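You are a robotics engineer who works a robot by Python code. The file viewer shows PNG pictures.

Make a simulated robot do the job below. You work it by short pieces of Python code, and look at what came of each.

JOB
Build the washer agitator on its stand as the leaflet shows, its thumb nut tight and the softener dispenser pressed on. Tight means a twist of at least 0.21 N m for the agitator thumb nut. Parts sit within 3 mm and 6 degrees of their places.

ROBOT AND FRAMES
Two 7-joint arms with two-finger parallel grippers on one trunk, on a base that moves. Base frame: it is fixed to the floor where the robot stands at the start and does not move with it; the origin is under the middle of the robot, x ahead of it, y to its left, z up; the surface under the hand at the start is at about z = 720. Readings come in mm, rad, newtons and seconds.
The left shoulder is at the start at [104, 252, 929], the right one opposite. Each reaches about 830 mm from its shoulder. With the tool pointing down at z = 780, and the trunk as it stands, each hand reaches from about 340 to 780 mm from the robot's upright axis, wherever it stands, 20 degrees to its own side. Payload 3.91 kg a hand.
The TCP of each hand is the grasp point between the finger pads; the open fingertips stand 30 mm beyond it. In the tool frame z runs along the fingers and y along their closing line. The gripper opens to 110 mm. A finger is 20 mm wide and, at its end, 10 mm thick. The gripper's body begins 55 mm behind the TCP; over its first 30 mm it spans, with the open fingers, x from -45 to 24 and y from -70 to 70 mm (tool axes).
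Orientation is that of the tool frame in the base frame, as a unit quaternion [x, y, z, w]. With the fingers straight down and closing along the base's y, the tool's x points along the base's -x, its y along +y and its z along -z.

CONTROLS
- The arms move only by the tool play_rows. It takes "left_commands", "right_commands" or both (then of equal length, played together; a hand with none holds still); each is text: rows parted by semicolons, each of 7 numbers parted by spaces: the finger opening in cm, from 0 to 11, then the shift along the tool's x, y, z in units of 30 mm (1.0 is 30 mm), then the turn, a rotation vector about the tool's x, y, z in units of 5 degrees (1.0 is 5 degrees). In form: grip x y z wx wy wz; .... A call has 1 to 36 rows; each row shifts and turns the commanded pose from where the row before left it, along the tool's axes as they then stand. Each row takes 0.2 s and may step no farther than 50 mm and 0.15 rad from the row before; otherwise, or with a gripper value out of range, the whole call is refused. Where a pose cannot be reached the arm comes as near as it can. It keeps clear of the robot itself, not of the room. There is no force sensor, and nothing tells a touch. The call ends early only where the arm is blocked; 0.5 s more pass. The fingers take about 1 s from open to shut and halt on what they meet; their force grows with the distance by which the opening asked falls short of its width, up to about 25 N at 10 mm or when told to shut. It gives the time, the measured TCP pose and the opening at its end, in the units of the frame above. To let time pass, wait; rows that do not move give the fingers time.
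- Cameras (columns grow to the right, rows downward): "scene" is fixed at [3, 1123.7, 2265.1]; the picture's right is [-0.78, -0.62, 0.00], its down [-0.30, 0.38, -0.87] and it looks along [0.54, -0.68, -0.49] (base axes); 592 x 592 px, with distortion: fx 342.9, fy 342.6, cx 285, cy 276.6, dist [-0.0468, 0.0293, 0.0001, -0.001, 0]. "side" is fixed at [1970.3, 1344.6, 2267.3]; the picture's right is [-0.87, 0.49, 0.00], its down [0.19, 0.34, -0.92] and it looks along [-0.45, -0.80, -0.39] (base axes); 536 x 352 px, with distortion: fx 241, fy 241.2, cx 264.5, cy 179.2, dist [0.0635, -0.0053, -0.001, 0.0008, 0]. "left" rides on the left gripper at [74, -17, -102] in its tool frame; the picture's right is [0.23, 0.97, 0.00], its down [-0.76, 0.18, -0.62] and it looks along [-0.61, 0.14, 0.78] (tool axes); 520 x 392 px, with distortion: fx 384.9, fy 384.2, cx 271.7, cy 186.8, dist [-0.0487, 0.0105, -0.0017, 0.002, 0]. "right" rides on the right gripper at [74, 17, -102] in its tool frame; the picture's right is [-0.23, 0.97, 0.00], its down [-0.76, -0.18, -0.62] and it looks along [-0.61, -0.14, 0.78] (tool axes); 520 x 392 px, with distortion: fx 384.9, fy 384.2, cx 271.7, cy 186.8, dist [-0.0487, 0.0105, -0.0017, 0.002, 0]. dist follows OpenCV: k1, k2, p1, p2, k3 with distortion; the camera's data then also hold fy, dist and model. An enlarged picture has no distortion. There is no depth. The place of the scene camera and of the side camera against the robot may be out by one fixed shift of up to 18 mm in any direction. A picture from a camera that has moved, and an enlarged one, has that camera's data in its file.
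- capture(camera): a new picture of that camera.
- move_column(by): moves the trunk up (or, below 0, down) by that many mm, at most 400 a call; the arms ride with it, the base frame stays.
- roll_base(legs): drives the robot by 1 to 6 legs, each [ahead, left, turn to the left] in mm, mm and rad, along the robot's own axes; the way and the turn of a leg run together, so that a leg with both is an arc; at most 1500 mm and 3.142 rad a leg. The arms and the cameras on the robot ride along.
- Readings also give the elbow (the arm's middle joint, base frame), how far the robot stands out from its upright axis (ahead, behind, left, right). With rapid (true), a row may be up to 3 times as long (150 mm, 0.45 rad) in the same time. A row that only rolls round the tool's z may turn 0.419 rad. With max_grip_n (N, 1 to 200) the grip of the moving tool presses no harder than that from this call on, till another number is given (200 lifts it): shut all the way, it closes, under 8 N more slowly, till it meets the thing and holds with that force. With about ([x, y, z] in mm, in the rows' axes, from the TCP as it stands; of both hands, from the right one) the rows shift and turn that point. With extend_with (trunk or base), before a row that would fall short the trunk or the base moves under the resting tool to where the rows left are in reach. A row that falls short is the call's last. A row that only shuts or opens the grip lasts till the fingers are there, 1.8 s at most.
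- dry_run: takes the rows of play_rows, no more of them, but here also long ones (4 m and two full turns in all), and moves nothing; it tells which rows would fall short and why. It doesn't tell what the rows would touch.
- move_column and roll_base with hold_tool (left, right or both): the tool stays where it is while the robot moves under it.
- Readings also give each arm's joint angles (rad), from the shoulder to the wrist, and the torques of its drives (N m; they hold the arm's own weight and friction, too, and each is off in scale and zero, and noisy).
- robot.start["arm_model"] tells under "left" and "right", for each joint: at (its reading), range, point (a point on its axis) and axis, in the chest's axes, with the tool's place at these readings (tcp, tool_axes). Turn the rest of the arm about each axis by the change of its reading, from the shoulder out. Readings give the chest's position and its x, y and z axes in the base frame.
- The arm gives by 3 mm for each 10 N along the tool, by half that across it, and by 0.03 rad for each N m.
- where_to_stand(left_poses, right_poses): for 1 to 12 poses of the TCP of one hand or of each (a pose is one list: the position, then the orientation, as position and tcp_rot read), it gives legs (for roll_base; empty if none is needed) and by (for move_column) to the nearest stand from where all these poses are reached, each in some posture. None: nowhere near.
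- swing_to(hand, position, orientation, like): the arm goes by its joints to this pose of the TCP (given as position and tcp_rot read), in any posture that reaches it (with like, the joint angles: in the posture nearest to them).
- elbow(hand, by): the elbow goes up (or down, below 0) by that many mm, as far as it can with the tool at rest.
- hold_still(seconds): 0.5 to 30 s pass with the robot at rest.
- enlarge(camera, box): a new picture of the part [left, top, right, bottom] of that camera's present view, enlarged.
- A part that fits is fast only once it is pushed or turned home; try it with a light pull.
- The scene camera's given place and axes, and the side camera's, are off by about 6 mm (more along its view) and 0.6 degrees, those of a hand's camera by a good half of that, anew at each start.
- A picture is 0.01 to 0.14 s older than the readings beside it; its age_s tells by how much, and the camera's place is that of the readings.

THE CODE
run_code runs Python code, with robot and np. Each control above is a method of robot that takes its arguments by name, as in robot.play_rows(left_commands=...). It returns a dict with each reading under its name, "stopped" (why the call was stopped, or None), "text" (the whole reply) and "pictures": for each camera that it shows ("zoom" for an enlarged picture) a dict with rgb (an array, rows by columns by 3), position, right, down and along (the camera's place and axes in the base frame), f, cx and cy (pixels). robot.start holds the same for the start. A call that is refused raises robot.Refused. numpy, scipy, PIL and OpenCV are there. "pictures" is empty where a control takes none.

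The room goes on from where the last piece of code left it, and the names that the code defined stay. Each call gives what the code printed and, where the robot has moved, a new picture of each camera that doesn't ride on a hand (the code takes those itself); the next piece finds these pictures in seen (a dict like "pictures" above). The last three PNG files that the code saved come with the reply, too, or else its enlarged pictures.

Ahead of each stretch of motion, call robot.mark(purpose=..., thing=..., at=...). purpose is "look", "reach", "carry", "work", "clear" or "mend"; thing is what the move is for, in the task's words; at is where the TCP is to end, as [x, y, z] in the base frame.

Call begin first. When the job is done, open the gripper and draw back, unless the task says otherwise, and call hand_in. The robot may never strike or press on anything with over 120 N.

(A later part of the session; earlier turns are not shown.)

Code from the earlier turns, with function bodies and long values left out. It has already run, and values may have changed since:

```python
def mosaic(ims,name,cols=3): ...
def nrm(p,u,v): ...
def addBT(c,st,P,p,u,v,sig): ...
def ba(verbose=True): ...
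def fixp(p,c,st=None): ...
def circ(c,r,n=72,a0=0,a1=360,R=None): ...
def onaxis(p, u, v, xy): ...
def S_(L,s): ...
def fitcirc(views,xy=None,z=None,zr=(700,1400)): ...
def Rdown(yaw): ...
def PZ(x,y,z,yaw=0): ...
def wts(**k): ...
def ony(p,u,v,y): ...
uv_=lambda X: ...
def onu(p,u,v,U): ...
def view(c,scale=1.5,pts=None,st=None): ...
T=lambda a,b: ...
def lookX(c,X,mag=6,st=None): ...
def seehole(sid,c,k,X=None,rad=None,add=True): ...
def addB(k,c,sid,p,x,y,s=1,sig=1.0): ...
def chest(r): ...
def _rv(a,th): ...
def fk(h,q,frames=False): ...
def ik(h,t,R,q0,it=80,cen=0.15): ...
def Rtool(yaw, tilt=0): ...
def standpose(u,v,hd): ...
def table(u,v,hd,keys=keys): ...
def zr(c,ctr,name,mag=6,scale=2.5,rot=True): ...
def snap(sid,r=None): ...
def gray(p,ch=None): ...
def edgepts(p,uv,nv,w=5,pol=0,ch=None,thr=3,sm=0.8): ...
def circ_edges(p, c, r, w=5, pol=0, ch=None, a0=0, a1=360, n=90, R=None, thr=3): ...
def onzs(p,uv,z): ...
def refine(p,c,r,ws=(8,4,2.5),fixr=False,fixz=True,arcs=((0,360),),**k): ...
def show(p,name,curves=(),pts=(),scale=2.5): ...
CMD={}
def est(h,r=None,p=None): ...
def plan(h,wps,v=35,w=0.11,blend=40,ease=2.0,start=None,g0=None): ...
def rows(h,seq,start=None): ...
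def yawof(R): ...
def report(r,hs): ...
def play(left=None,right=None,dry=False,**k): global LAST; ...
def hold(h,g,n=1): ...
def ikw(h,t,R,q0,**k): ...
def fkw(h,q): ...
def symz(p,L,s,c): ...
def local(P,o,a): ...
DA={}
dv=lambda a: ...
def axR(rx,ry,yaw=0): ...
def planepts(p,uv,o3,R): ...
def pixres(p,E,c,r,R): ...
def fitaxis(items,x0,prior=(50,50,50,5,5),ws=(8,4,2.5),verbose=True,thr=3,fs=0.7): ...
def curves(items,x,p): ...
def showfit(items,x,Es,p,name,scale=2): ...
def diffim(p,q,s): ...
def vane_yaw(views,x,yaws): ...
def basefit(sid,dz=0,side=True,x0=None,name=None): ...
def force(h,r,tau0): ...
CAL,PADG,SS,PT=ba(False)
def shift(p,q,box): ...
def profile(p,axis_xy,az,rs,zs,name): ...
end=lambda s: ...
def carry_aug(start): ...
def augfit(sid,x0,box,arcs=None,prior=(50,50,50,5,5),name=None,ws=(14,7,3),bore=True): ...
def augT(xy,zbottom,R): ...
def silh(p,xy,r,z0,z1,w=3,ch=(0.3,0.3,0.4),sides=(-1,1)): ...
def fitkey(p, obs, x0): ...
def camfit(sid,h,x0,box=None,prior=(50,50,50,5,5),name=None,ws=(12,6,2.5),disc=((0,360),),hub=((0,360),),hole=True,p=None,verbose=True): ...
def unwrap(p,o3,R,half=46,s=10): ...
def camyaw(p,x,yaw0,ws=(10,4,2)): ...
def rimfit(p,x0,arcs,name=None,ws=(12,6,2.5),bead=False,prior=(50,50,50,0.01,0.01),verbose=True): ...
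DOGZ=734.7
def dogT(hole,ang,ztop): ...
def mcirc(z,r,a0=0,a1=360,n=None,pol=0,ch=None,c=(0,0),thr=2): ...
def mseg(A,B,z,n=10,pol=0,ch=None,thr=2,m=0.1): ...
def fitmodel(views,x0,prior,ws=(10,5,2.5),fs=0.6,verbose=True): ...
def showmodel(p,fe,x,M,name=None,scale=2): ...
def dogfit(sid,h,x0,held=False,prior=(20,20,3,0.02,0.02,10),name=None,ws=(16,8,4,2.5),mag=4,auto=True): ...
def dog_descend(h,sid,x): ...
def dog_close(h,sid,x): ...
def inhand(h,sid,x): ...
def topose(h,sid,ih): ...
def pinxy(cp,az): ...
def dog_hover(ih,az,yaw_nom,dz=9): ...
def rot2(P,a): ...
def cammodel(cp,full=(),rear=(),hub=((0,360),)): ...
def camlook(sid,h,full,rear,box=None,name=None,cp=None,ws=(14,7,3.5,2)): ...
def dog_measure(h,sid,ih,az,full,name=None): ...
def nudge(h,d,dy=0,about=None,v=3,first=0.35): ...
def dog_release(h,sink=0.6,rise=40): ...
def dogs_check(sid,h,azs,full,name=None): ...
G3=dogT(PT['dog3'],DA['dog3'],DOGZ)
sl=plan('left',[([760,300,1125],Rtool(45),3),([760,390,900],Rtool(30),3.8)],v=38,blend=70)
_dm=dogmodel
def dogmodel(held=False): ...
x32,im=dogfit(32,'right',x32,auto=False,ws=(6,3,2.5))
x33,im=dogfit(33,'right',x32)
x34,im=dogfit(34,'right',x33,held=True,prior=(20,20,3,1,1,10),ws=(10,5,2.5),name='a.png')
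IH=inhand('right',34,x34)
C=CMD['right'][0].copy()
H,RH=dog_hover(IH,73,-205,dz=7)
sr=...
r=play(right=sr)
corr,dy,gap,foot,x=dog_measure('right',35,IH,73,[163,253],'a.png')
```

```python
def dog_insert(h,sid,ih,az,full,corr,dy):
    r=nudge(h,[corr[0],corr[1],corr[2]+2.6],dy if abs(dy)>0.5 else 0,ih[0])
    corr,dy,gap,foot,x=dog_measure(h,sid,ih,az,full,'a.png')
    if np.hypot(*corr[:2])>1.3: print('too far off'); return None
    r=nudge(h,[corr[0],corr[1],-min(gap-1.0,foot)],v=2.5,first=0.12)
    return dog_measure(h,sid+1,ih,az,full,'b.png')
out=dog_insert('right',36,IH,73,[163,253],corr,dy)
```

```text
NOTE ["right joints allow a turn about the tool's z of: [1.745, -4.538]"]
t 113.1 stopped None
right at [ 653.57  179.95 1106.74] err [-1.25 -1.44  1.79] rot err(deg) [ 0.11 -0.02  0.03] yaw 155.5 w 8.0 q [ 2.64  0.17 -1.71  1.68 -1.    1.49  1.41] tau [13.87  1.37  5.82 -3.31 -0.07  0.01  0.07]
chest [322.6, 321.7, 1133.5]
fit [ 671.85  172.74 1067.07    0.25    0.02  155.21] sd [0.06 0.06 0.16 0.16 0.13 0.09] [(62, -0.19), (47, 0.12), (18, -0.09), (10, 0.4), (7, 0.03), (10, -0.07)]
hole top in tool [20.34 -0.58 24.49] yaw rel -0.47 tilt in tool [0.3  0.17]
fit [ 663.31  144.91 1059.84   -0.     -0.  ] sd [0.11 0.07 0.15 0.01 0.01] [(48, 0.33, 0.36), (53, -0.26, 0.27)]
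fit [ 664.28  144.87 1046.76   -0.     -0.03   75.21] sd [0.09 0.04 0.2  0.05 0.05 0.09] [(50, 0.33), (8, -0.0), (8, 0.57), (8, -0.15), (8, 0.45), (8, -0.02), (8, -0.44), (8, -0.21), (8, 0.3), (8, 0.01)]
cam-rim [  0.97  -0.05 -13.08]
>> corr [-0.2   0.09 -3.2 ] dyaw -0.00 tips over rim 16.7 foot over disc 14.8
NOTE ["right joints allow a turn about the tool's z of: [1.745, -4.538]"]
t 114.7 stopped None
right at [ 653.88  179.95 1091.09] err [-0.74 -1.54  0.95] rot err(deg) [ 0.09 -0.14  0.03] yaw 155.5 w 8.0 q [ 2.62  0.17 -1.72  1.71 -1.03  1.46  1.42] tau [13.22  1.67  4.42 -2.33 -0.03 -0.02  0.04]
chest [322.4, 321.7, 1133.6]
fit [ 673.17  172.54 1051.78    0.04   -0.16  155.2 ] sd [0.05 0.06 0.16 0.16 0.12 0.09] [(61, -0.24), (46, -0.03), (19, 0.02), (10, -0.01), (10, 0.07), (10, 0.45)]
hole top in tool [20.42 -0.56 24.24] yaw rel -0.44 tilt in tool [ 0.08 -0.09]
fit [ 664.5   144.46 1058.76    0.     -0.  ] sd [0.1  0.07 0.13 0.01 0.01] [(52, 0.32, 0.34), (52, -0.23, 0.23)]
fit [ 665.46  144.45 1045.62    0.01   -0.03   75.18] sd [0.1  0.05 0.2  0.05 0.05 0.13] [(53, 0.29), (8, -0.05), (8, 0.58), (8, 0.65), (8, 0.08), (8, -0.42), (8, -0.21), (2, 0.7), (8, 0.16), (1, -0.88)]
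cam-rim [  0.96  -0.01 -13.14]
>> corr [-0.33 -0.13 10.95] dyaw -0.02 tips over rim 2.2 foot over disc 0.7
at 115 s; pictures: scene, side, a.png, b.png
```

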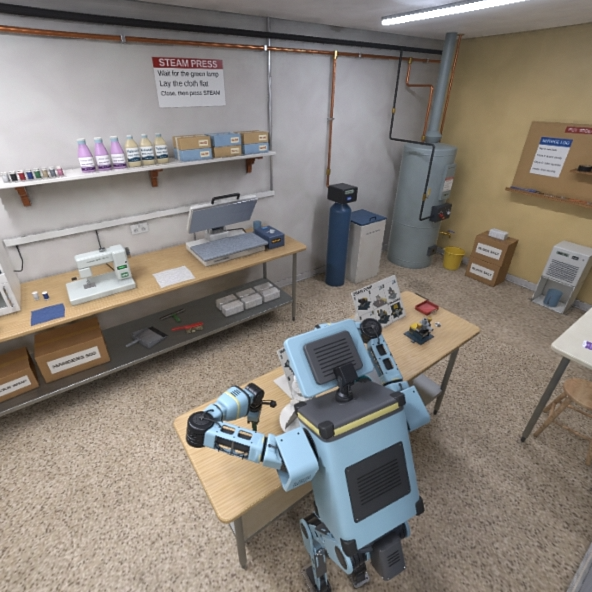

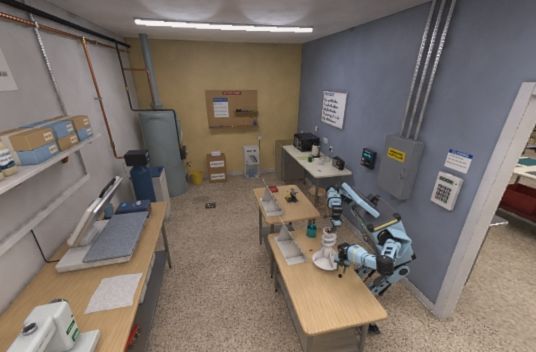

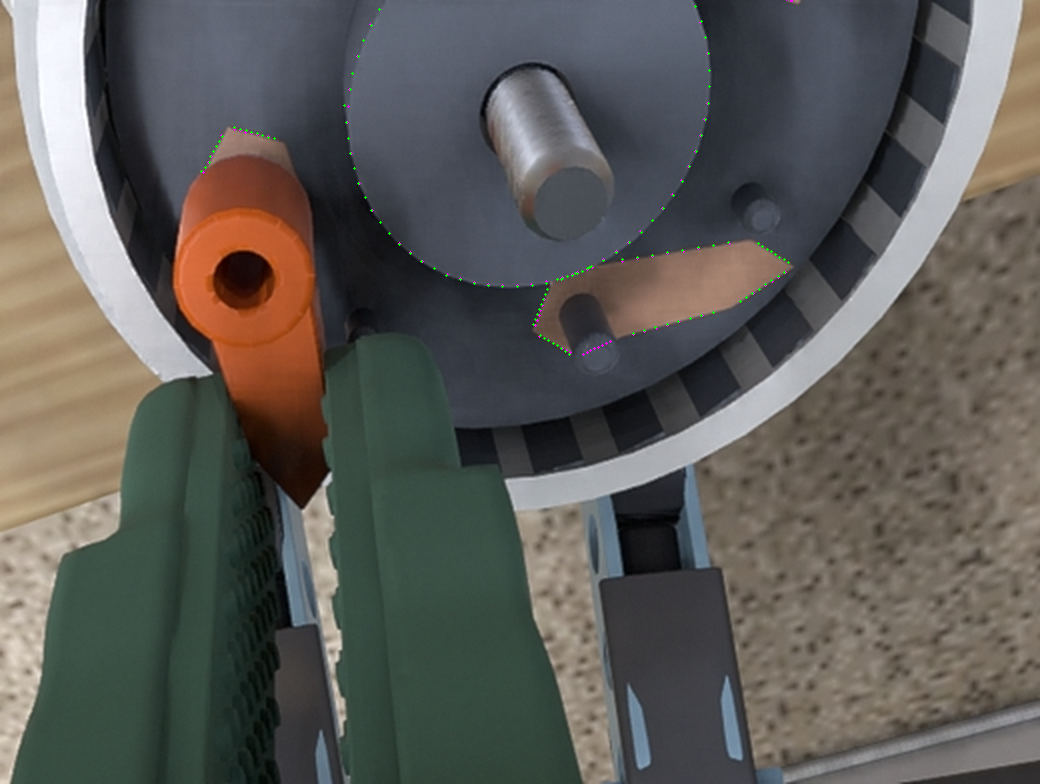

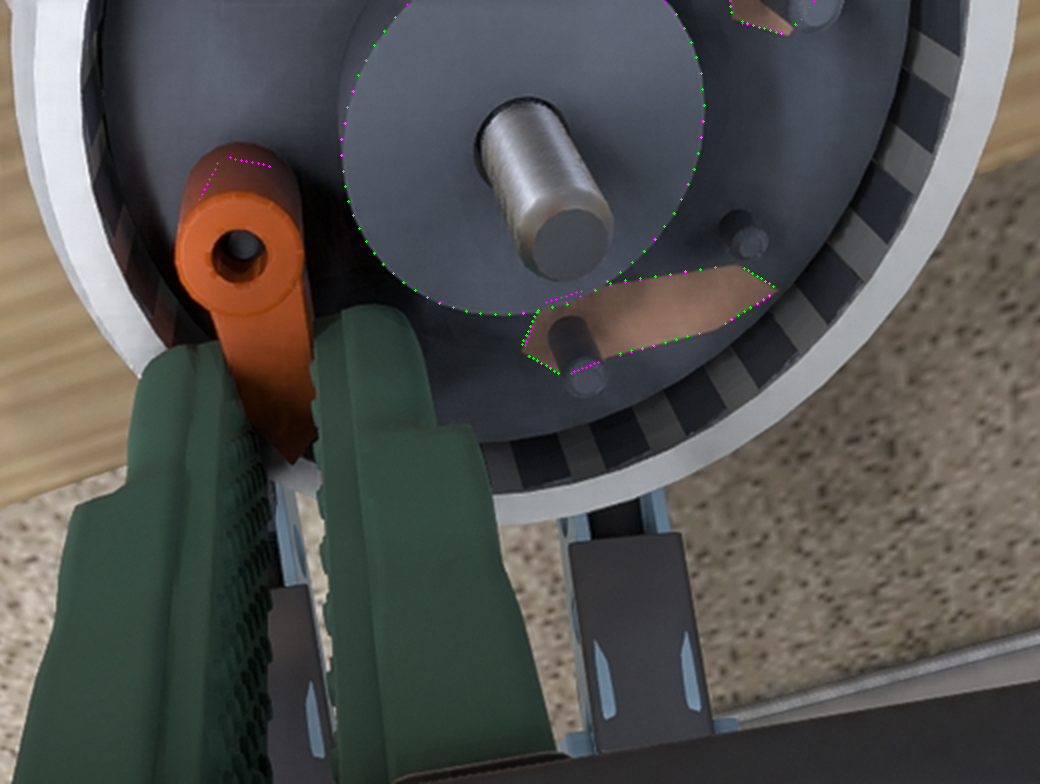

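```python
r=dog_release('right',0.5,44)
snap(38); cp,ims=dogs_check(38,'right',[73],[163,253]); ims[0].save('b.png')
G4=dogT(PT['dog4'],DA['dog4'],DOGZ)
robot.mark(purpose='reach',thing='agitator dog',at=[float(a) for a in G4])
C=CMD['right'][0].copy()
sr=plan('right',[([610,60,1140],Rtool(-170),1.8),([520,-70,1040],Rtool(-110),2.2),([G4[0],G4[1],880],Rtool(DA['dog4'])),(G4+[0,0,22],)],v=[35,38,38,25],w=0.14,blend=55)
r=play(right=sr,dry=True)
if 'every row' in r['text']:
    r=play(right=sr); snap(39)
    x39,im=dogfit(39,'right',[*PT['dog4'][:2],719.7,0,0,DA['dog4']],name='a.png')
```

```text
NOTE ["right joints allow a turn about the tool's z of: [1.571, -4.538]"]
t 117.4 stopped None
right at [ 653.6   181.7  1133.18] err [-1.02  0.21 -0.47] rot err(deg) [ 0.04 -0.36  0.17] yaw 155.7 w 12.1 q [ 2.67  0.16 -1.67  1.64 -0.97  1.54  1.39] tau [13.95  1.86  5.54 -3.71 -0.06  0.1  -0.02]
chest [322.5, 321.7, 1133.5]
fit [ 664.06  145.52 1058.94   -0.     -0.  ] sd [0.11 0.06 0.2  0.01 0.01] [(52, 0.25, 0.27), (55, -0.19, 0.19)]
fit [ 665.12  145.43 1045.84   -0.     -0.02   75.07] sd [0.15 0.06 0.38 0.05 0.05 0.12] [(39, 0.25), (8, -0.0), (8, 0.38), (8, 0.66), (8, 0.44), (8, 0.12), (8, -0.21), (8, 0.03)]
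cam-rim [  1.06  -0.09 -13.1 ]
fit [ 672.74  173.66 1051.51   -0.2    -0.2   155.26] sd [0.06 0.06 0.26 0.15 0.13 0.11] [(72, -0.21), (46, -0.08), (24, 0.11), (10, -0.29), (10, 0.36), (10, 0.42)]
hole top in tool [20.66 -0.32 66.79] yaw rel -0.35 tilt in tool [-0.01 -0.22]
== dog 73 off [0.18 0.28 0.17] yaw err 0.2
25 rows: every row is in reach
NOTE ["right joints allow a turn about the tool's z of: [4.712, -1.222]"]
t 122.8 stopped None
right at [ 440.75 -149.94  778.43] err [-0.72 -1.32 -1.97] rot err(deg) [ 0.09 -0.31 -0.07] yaw -57.4 w 22.1 q [ 1.86  1.33 -1.88  2.15 -1.9   1.18 -1.72] tau [ 8.21  1.65  5.64  2.85 -0.05  0.01 -0.07]
chest [323.1, 321.2, 1132.8]
fit [ 429.79 -132.63  718.89    0.      0.    -57.99] sd [0.02 0.07 0.22 0.02 0.02 0.12] [(72, -0.01), (45, -0.01), (24, 0.33), (9, 0.11), (10, -0.64), (10, -0.17)]
hole top in tool [20.64 -0.45 44.39] yaw rel -0.56 tilt in tool [-0.07  0.27]
at 123 s; pictures: scene, side, b.png, a.png
```

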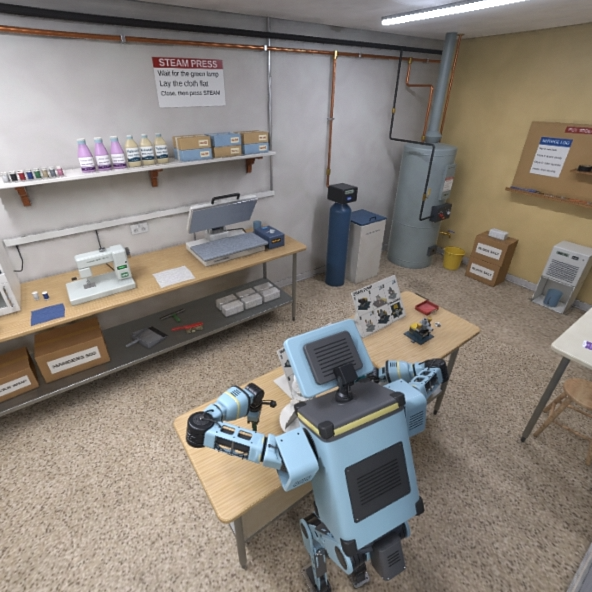

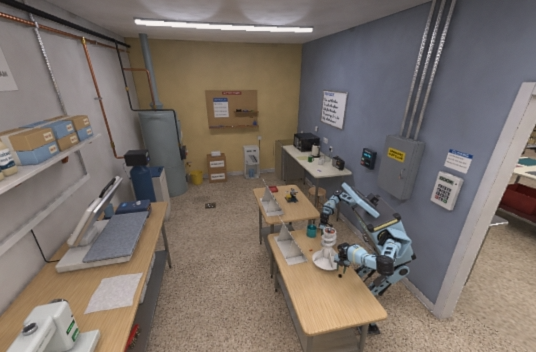

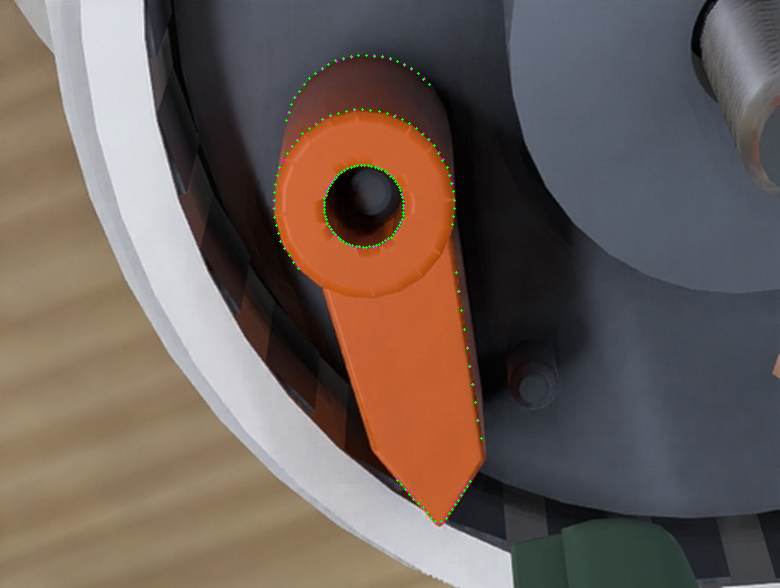

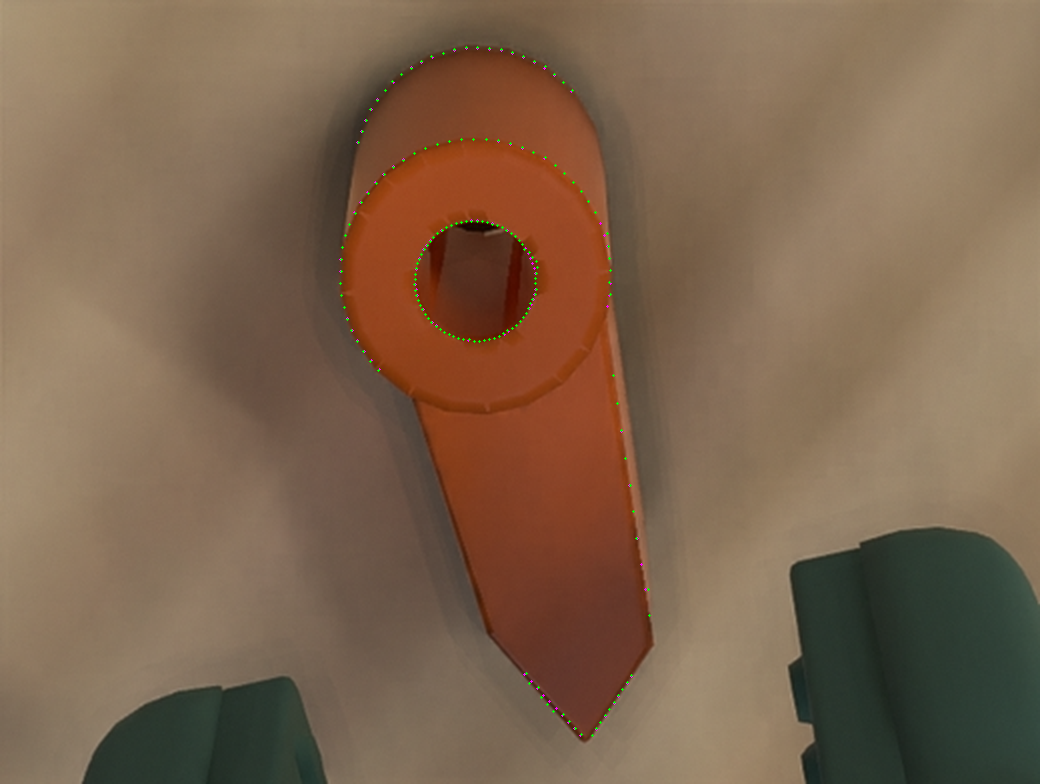

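```python
CAMP=np.array([665.7,144.6,1045.7,0,0,75.15])
r=dog_descend('right',39,x39)
snap(40); x40,im=dogfit(40,'right',x39)
r=dog_close('right',40,x40)
snap(41); x41,im=dogfit(41,'right',x40,held=True,prior=(20,20,3,1,1,10),ws=(10,5,2.5),name='c.png')
IH=inhand('right',41,x41); print(IH[0])
if 7<r['right_gripper_width']<9.5 and abs(IH[0][2]-39)<2.5:
    H,RH=dog_hover(IH,163,-115,dz=7); print(H,yawof(RH))
    C=CMD['right'][0].copy()
    robot.mark(purpose='carry',thing='agitator dog',at=[float(H[0]),float(H[1]),float(H[2]-18)])
    sr=plan('right',[(C+[0,0,90],),([520,-80,990],Rtool(-80)),([590,30,1142],Rtool(-105)),([H[0],H[1],1142],RH),(H,)],v=[20,38,38,30,9],blend=45,ease=2.5)
    r=play(right=sr)
    corr,dy,gap,foot,x=dog_measure('right',42,IH,163,[253],'a.png')
```

```text
move [ -0.2    0.57 -20.71] dyaw -0.5557540379356567
NOTE ["right joints allow a turn about the tool's z of: [4.712, -1.222]"]
t 124.2 stopped None
right at [ 440.88 -150.06  760.06] err [-0.39 -2.02  0.37] rot err(deg) [ 0.15 -0.21 -0.18] yaw -58.1 w 22.1 q [ 1.81  1.31 -1.89  2.12 -1.94  1.14 -1.7 ] tau [ 7.99  1.56  4.91  1.96 -0.11  0.03 -0.01]
chest [323.0, 321.2, 1132.8]
fit [ 430.29 -132.36  719.41    0.01    0.    -57.59] sd [0.02 0.07 0.18 0.02 0.02 0.11] [(71, -0.08), (46, -0.04), (23, 0.59), (7, -0.69), (7, -0.13), (5, -0.2)]
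hole top in tool [20.7  -0.26 25.13] yaw rel 0.27 tilt in tool [-0.08  0.22]
trim [ 0.07  0.83 -1.45]
NOTE ["right joints allow a turn about the tool's z of: [4.712, -1.222]"]
t 125.5 stopped None
right at [ 442.43 -149.64  758.27] err [ 1.09 -2.42  0.04] rot err(deg) [ 0.15 -0.21 -0.18] yaw -58.1 w 8.2 q [ 1.81  1.3  -1.89  2.12 -1.94  1.14 -1.7 ] tau [ 8.4   1.72  5.38  2.89 -0.04  0.04  0.04]
chest [323.0, 321.2, 1132.8]
fit [ 430.9  -131.51  719.65    0.37    0.35  -58.09] sd [0.04 0.09 0.17 0.18 0.16 0.09] [(69, -0.08), (44, 0.0), (13, -0.2), (10, 0.48), (6, 0.06), (10, -0.05)]
hole top in tool [20.68 -0.58 23.5 ] yaw rel -0.18 tilt in tool [-0.45  0.33]
[20.8  -0.66 38.5 ]
[ 629.67  132.84 1108.3 ] -114.66794973500575
NOTE ["right joints allow a turn about the tool's z of: [3.316, -2.967]"]
t 130.6 stopped None
right at [ 629.41  131.96 1106.79] err [-0.26 -0.88 -1.51] rot err(deg) [ 0.03 -0.25  0.17] yaw -114.5 w 8.2 q [ 2.49  0.34 -1.54  1.81 -1.13  1.64 -0.11] tau [14.41  0.78  6.1  -2.42 -0.07  0.    0.04]
chest [322.7, 322.0, 1133.9]
fit [ 637.47  150.87 1067.43    0.58   -0.02 -114.2 ] sd [0.07 0.06 0.18 0.14 0.19 0.11] [(70, -0.15), (47, 0.33), (17, -0.24), (10, 0.14), (10, -0.08), (10, -1.79)]
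hole top in tool [20.54 -0.69 23.92] yaw rel 0.29 tilt in tool [-0.46  0.41]
fit [ 664.34  144.31 1058.16    0.     -0.  ] sd [0.07 0.12 0.17 0.01 0.01] [(51, 0.3, 0.34), (53, -0.31, 0.31)]
fit [ 665.33  144.44 1045.03    0.03   -0.     75.03] sd [0.04 0.09 0.21 0.05 0.05 0.09] [(47, 0.42), (8, 0.04), (8, 0.49), (8, 0.42), (8, 0.41), (8, 0.11), (8, -0.29), (8, -0.07), (8, 0.2), (8, 0.02)]
cam-rim [  0.99   0.14 -13.13]
>> corr [-0.08  1.03 -5.3 ] dyaw -0.77 tips over rim 18.2 foot over disc 16.9
at 131 s; pictures: scene, side, c.png, a.png
```

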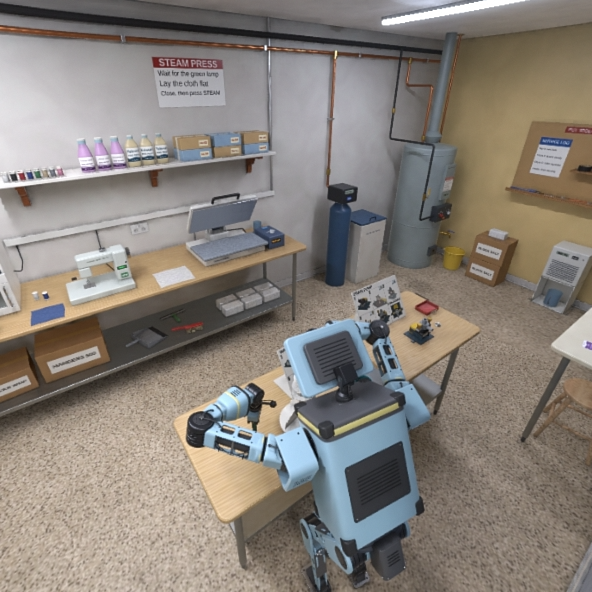

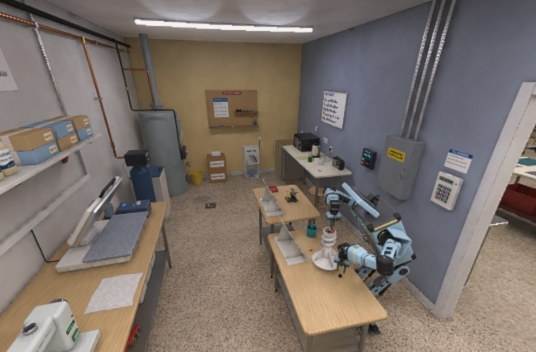

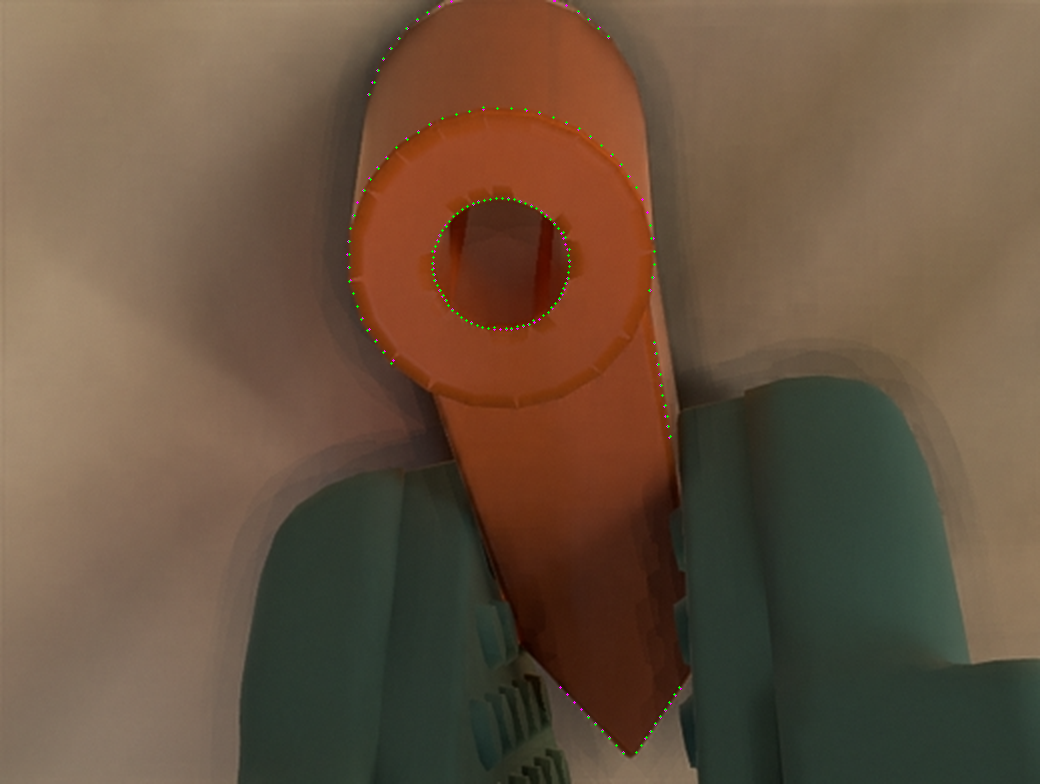

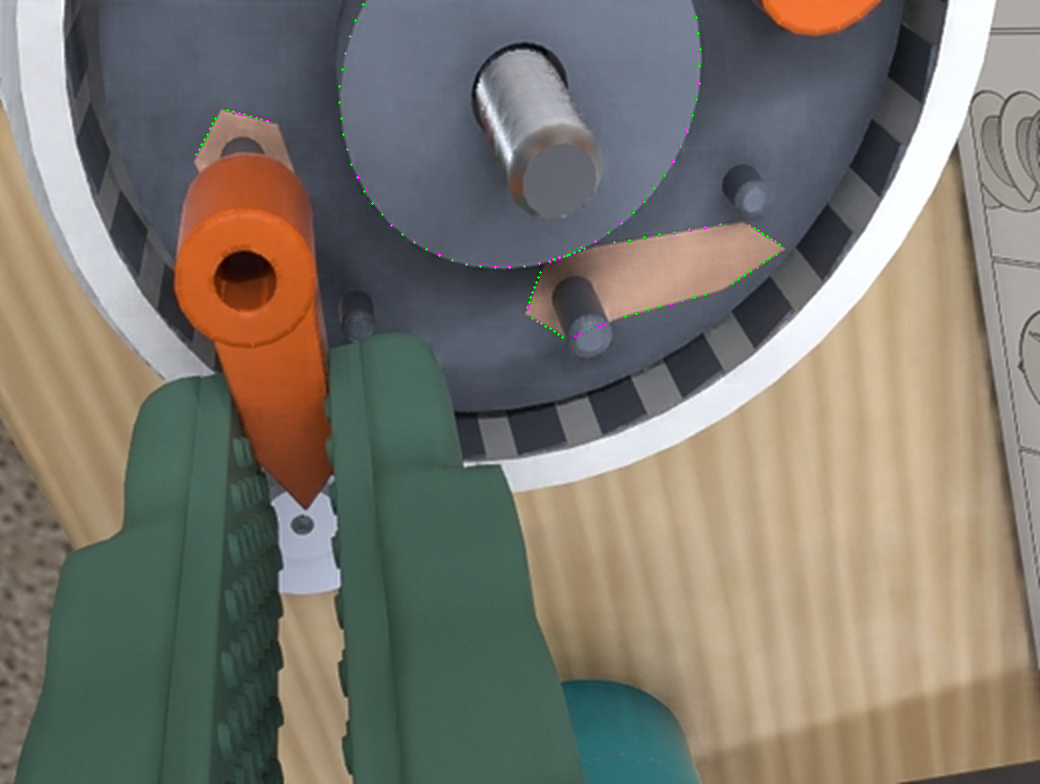

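```python
out=dog_insert('right',43,IH,163,[253],corr,0)
```

```text
NOTE ["right joints allow a turn about the tool's z of: [3.316, -2.967]"]
t 131.5 stopped None
right at [ 629.16  132.84 1105.7 ] err [-0.42 -1.03  0.11] rot err(deg) [ 0.03 -0.25  0.17] yaw -114.5 w 8.2 q [ 2.49  0.34 -1.54  1.82 -1.13  1.64 -0.11] tau [13.82  0.13  6.25 -2.38 -0.12  0.   -0.02]
chest [322.7, 322.0, 1133.9]
fit [ 637.01  151.53 1066.34    0.7    -0.15 -114.14] sd [0.07 0.06 0.18 0.14 0.18 0.11] [(70, -0.16), (46, 0.28), (17, 0.01), (10, 0.16), (10, -0.09), (10, -1.58)]
hole top in tool [20.54 -0.69 23.91] yaw rel 0.27 tilt in tool [-0.51  0.4 ]
fit [ 664.75  144.06 1058.28    0.     -0.  ] sd [0.07 0.12 0.17 0.01 0.01] [(51, 0.35, 0.36), (52, -0.37, 0.39)]
fit [ 665.7   144.16 1045.16    0.03   -0.     75.14] sd [0.04 0.09 0.21 0.05 0.05 0.09] [(48, 0.35), (8, 0.02), (8, 0.57), (8, -0.0), (8, 0.52), (8, 0.03), (8, -0.39), (8, -0.18), (8, 0.46), (8, 0.02)]
cam-rim [  0.95   0.1  -13.12]
>> corr [ 0.74  0.04 -4.08] dyaw -0.72 tips over rim 16.9 foot over disc 15.7
NOTE ["right joints allow a turn about the tool's z of: [3.316, -2.967]"]
t 133.2 stopped None
right at [ 629.28  133.06 1090.03] err [-1.05 -0.85  0.12] rot err(deg) [ 0.03 -0.25  0.17] yaw -114.5 w 8.2 q [ 2.49  0.34 -1.57  1.84 -1.14  1.6  -0.11] tau [13.7   0.05  5.92 -2.07 -0.14 -0.08  0.09]
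chest [322.2, 321.9, 1131.5]
fit [ 638.02  151.7  1051.44    0.52   -0.37 -114.38] sd [0.06 0.06 0.16 0.12 0.16 0.09] [(70, -0.28), (47, -0.07), (17, 0.15), (10, 0.14), (10, 0.21), (10, 0.16)]
hole top in tool [20.7  -0.64 23.46] yaw rel 0.15 tilt in tool [-0.58  0.17]
fit [ 664.55  143.84 1058.72    0.     -0.  ] sd [0.07 0.11 0.13 0.01 0.01] [(53, 0.32, 0.34), (56, -0.33, 0.34)]
fit [ 665.48  143.96 1045.73    0.03   -0.     74.57] sd [0.05 0.1  0.19 0.05 0.05 0.12] [(53, 0.21), (8, -0.09), (8, 0.62), (8, 0.65), (8, -0.24), (8, -0.46), (8, -0.06), (2, 1.0)]
cam-rim [  0.93   0.13 -12.98]
>> corr [-0.41 -0.05 11.4 ] dyaw -1.05 tips over rim 1.2 foot over disc 0.2
at 133 s; pictures: scene, side, a.png, b.png
```

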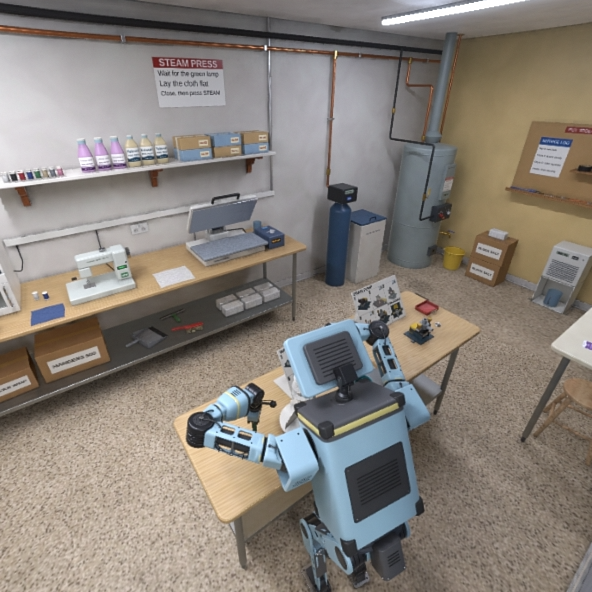

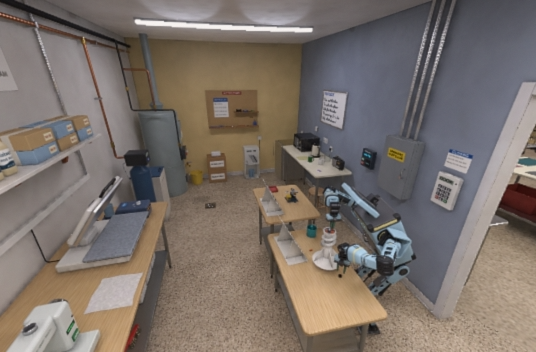

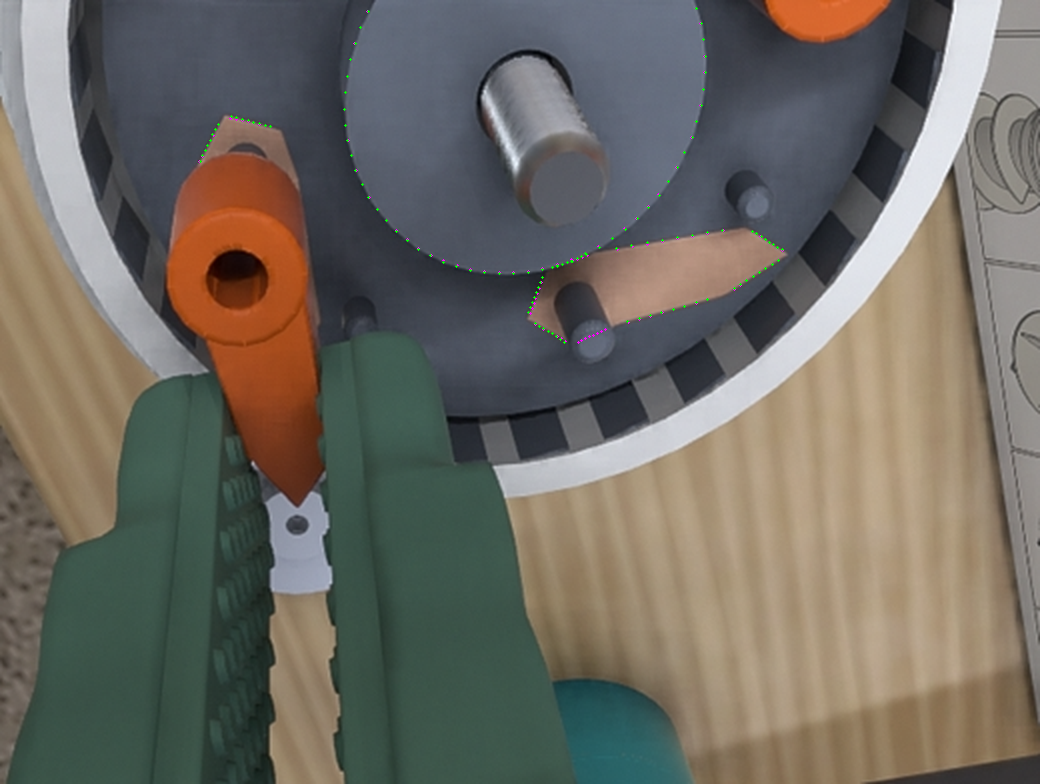

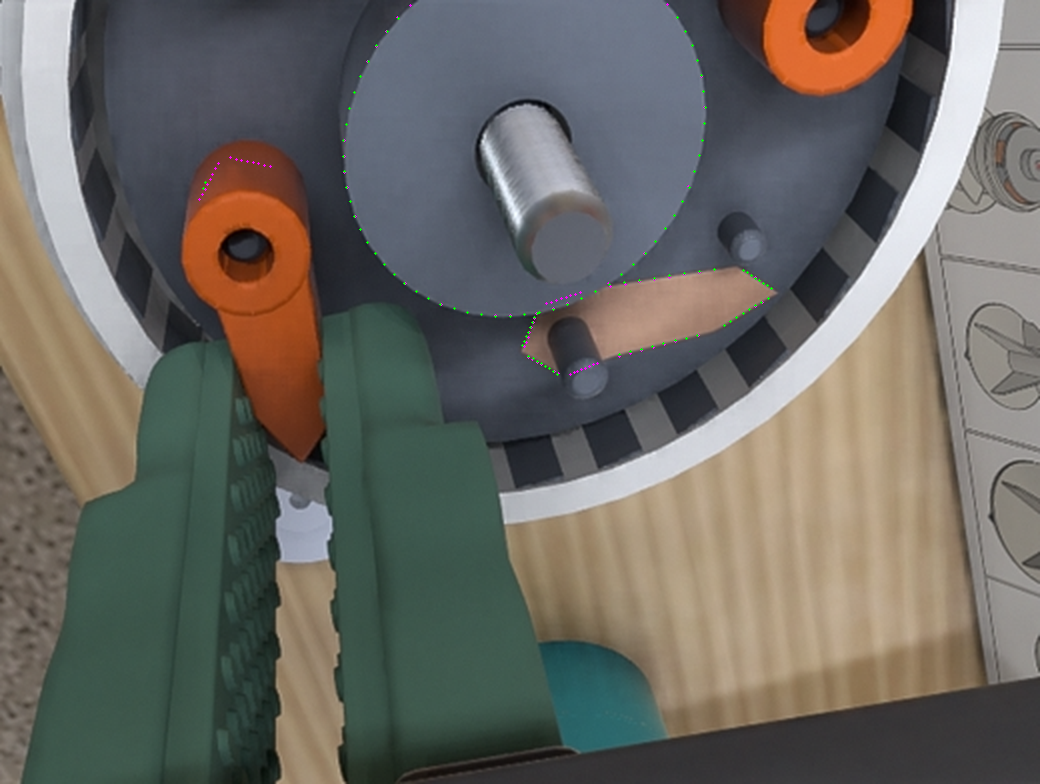

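```python
r=dog_release('right',0.0,44)
snap(45); cp,ims=dogs_check(45,'right',[163],[253]); ims[0].save('b.png')
G2=dogT(PT['dog2'],DA['dog2'],DOGZ)
robot.mark(purpose='reach',thing='agitator dog',at=[float(a) for a in G2])
sr=plan('right',[([665,-10,1125],Rtool(-75),2.0),([G2[0],G2[1]-8,950],Rtool(DA['dog2']),2.2),(G2+[0,0,22],)],v=[35,38,30],w=0.14,blend=55)
r=play(right=sr,dry=True)
if 'every row' in r['text']:
    r=play(right=sr); snap(46)
    x46,im=dogfit(46,'right',[*PT['dog2'][:2],719.7,0,0,DA['dog2']],name='a.png')
```

```text
NOTE ["right joints allow a turn about the tool's z of: [3.316, -2.967]"]
t 135.8 stopped None
right at [ 629.91  132.47 1133.83] err [-0.41 -1.44 -0.08] rot err(deg) [ 0.03 -0.25  0.17] yaw -114.5 w 12.1 q [ 2.55  0.33 -1.51  1.76 -1.08  1.68 -0.14] tau [14.67 -0.45  6.15 -2.82  0.01  0.07 -0.03]
chest [322.2, 321.9, 1131.5]
fit [ 665.73  143.84 1059.66    0.     -0.  ] sd [0.07 0.13 0.24 0.01 0.01] [(55, 0.35, 0.35), (55, -0.37, 0.37)]
fit [ 666.15  144.11 1046.46    0.03   -0.     74.5 ] sd [0.07 0.15 0.37 0.05 0.05 0.13] [(40, 0.31), (8, -0.02), (8, 0.51), (8, 0.81), (8, 0.44), (8, 0.04), (8, -0.28), (8, 0.06)]
cam-rim [  0.42   0.27 -13.2 ]
fit [ 638.61  151.87 1052.35    0.23   -0.27  245.69] sd [0.06 0.06 0.24 0.13 0.15 0.1 ] [(72, -0.29), (47, -0.17), (24, 0.13), (10, 0.32), (10, 0.4), (10, 0.07)]
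hole top in tool [20.92 -1.49 67.08] yaw rel 0.13 tilt in tool [-0.21  0.12]
== dog 163 off [0.33 0.04 0.39] yaw err 1.2
21 rows: every row is in reach
NOTE ["right joints allow a turn about the tool's z of: [5.934, -0.524]"]
t 140.5 stopped None
right at [693.7  -43.13 779.75] err [ 1.18 -0.81 -0.65] rot err(deg) [ 0.01  0.11 -0.11] yaw -11.0 w 20.9 q [ 1.84  0.52 -1.7   1.5  -1.75  1.32 -2.41] tau [17.83 -0.08  6.71  2.29 -0.08  0.07  0.05]
chest [323.4, 321.7, 1131.0]
fit [673.2  -39.18 719.33   0.     0.   -10.92] sd [0.06 0.03 0.18 0.02 0.02 0.09] [(66, -0.14), (45, -0.14), (24, 0.63), (4, 0.25), (10, 0.02), (10, 0.02)]
hole top in tool [21.    0.54 44.61] yaw rel -0.03 tilt in tool [ 0.09 -0.05]
at 140 s; pictures: scene, side, b.png, a.png
```

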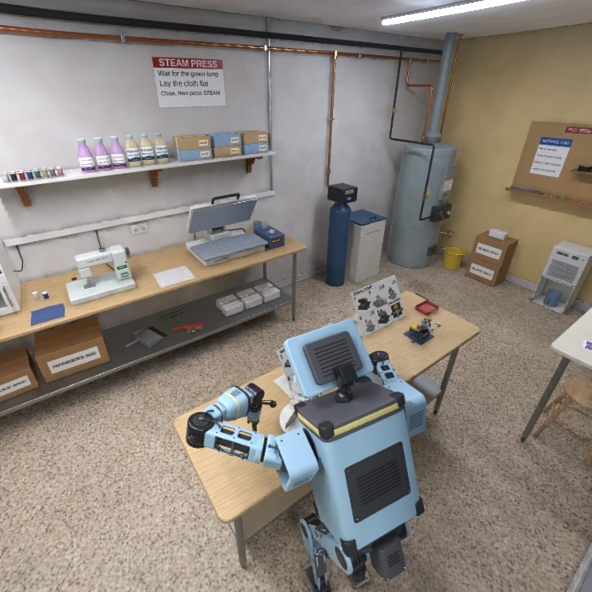

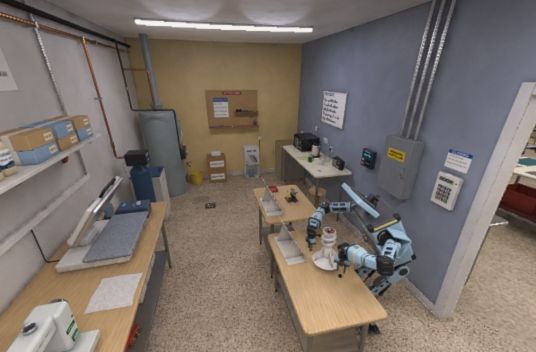

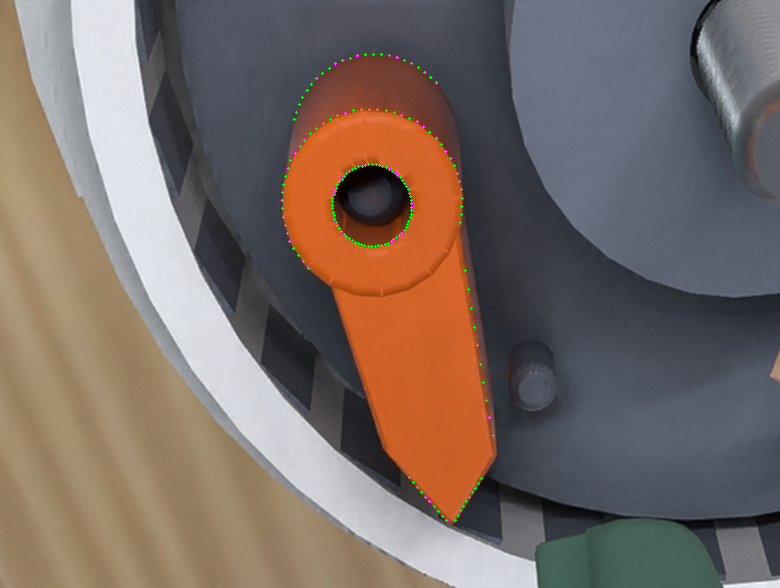

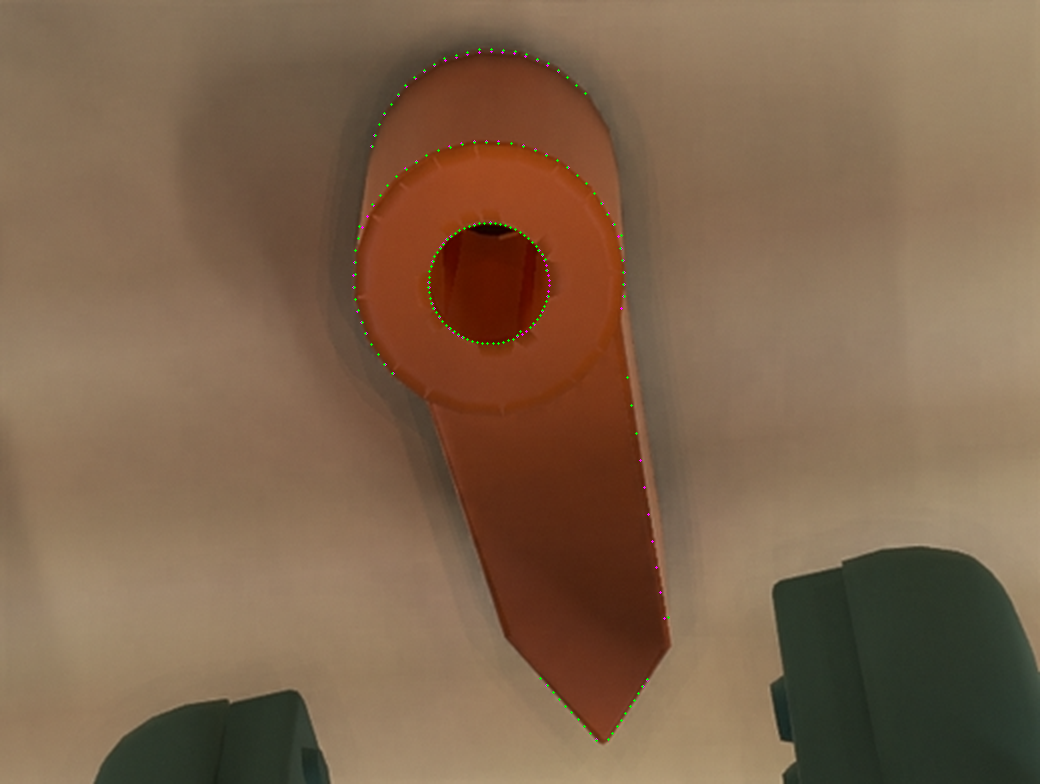

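```python
CAMP=np.array([665.8,144.4,1045.8,0,0,74.55])
r=dog_descend('right',46,x46)
snap(47); x47,im=dogfit(47,'right',x46)
r=dog_close('right',47,x47)
snap(48); x48,im=dogfit(48,'right',x47,held=True,prior=(20,20,3,1,1,10),ws=(10,5,2.5),name='c.png')
IH=inhand('right',48,x48); print(IH[0])
if 7<r['right_gripper_width']<9.5 and abs(IH[0][2]-39)<2.5:
    H,RH=dog_hover(IH,253,-25,dz=7.5); print(H,yawof(RH))
    C=CMD['right'][0].copy()
    robot.mark(purpose='carry',thing='agitator dog',at=[float(H[0]),float(H[1]),float(H[2]-18)])
    sr=plan('right',[(C+[0,-4,90],),([688,-25,1135],Rtool(-20)),([H[0],H[1],1135],RH),(H,)],v=[20,38,30,9],blend=55,ease=2.5)
    r=play(right=sr)
    corr,dy,gap,foot,x=dog_measure('right',49,IH,253,[],'a.png')
```

```text
move [ -0.85   1.24 -20.87] dyaw -0.0297794329105443
NOTE ["right joints allow a turn about the tool's z of: [5.934, -0.524]"]
t 141.8 stopped None
right at [692.64 -42.33 759.29] err [ 0.97 -1.25 -0.23] rot err(deg) [ 0.01  0.11 -0.08] yaw -11.0 w 20.9 q [ 1.81  0.51 -1.71  1.47 -1.77  1.29 -2.42] tau [17.23 -0.87  6.34  1.6  -0.15  0.06  0.05]
chest [323.4, 321.7, 1131.0]
fit [672.91 -38.36 719.89   0.     0.01 -10.99] sd [0.06 0.04 0.18 0.02 0.02 0.11] [(60, -0.14), (42, 0.07), (15, 0.69), (5, 0.3), (4, -0.1), (7, -0.18)]
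hole top in tool [19.55  0.24 24.27] yaw rel -0.03 tilt in tool [ 0.15 -0.03]
trim [ 0.52  0.7  -0.52]
NOTE ["right joints allow a turn about the tool's z of: [5.934, -0.524]"]
t 143.1 stopped None
right at [692.73 -42.49 759.29] err [ 0.54 -2.11  0.29] rot err(deg) [ 0.01  0.11 -0.08] yaw -11.0 w 8.0 q [ 1.81  0.51 -1.71  1.47 -1.77  1.29 -2.42] tau [17.22 -0.75  6.4   1.71 -0.04  0.08  0.02]
chest [323.4, 321.7, 1131.0]
fit [672.39 -39.04 720.57   0.39   0.62 -11.1 ] sd [0.06 0.06 0.15 0.19 0.12 0.09] [(57, -0.15), (43, 0.05), (21, -0.12), (7, 0.04), (10, -0.03), (10, 0.01)]
hole top in tool [19.75 -0.63 23.6 ] yaw rel -0.13 tilt in tool [-0.54 -0.31]
[19.89 -0.54 38.6 ]
[ 676.31  108.51 1109.  ] -25.318398553847096
NOTE ["right joints allow a turn about the tool's z of: [5.061, -1.222]"]
t 147.6 stopped None
right at [ 676.88  107.79 1109.11] err [ 0.57 -0.72  0.11] rot err(deg) [0.03 0.11 0.14] yaw -25.2 w 8.0 q [ 2.46  0.29 -1.57  1.62 -1.17  1.67 -1.83] tau [15.34  0.61  6.4  -1.52 -0.1   0.03  0.02]
chest [322.9, 320.2, 1136.7]
fit [ 658.99  116.44 1069.88    0.3     0.51  -25.27] sd [0.06 0.06 0.16 0.16 0.13 0.09] [(72, -0.16), (46, -0.12), (19, 0.02), (10, 0.73), (10, 0.29), (9, 0.08)]
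hole top in tool [19.62 -0.65 23.81] yaw rel -0.04 tilt in tool [-0.55 -0.06]
fit [ 666.02  144.19 1058.51   -0.      0.  ] sd [0.11 0.08 0.17 0.01 0.01] [(48, 0.31, 0.35), (49, -0.27, 0.28)]
fit [ 666.41  144.43 1045.4     0.01   -0.     74.06] sd [0.12 0.06 0.27 0.05 0.05 0.21] [(48, 0.08), (8, 0.26), (8, -0.15)]
cam-rim [  0.4    0.24 -13.11]
>> corr [-0.52  0.18 -7.38] dyaw -0.67 tips over rim 20.2 foot over disc 19.0
at 148 s; pictures: scene, side, c.png, a.png
```

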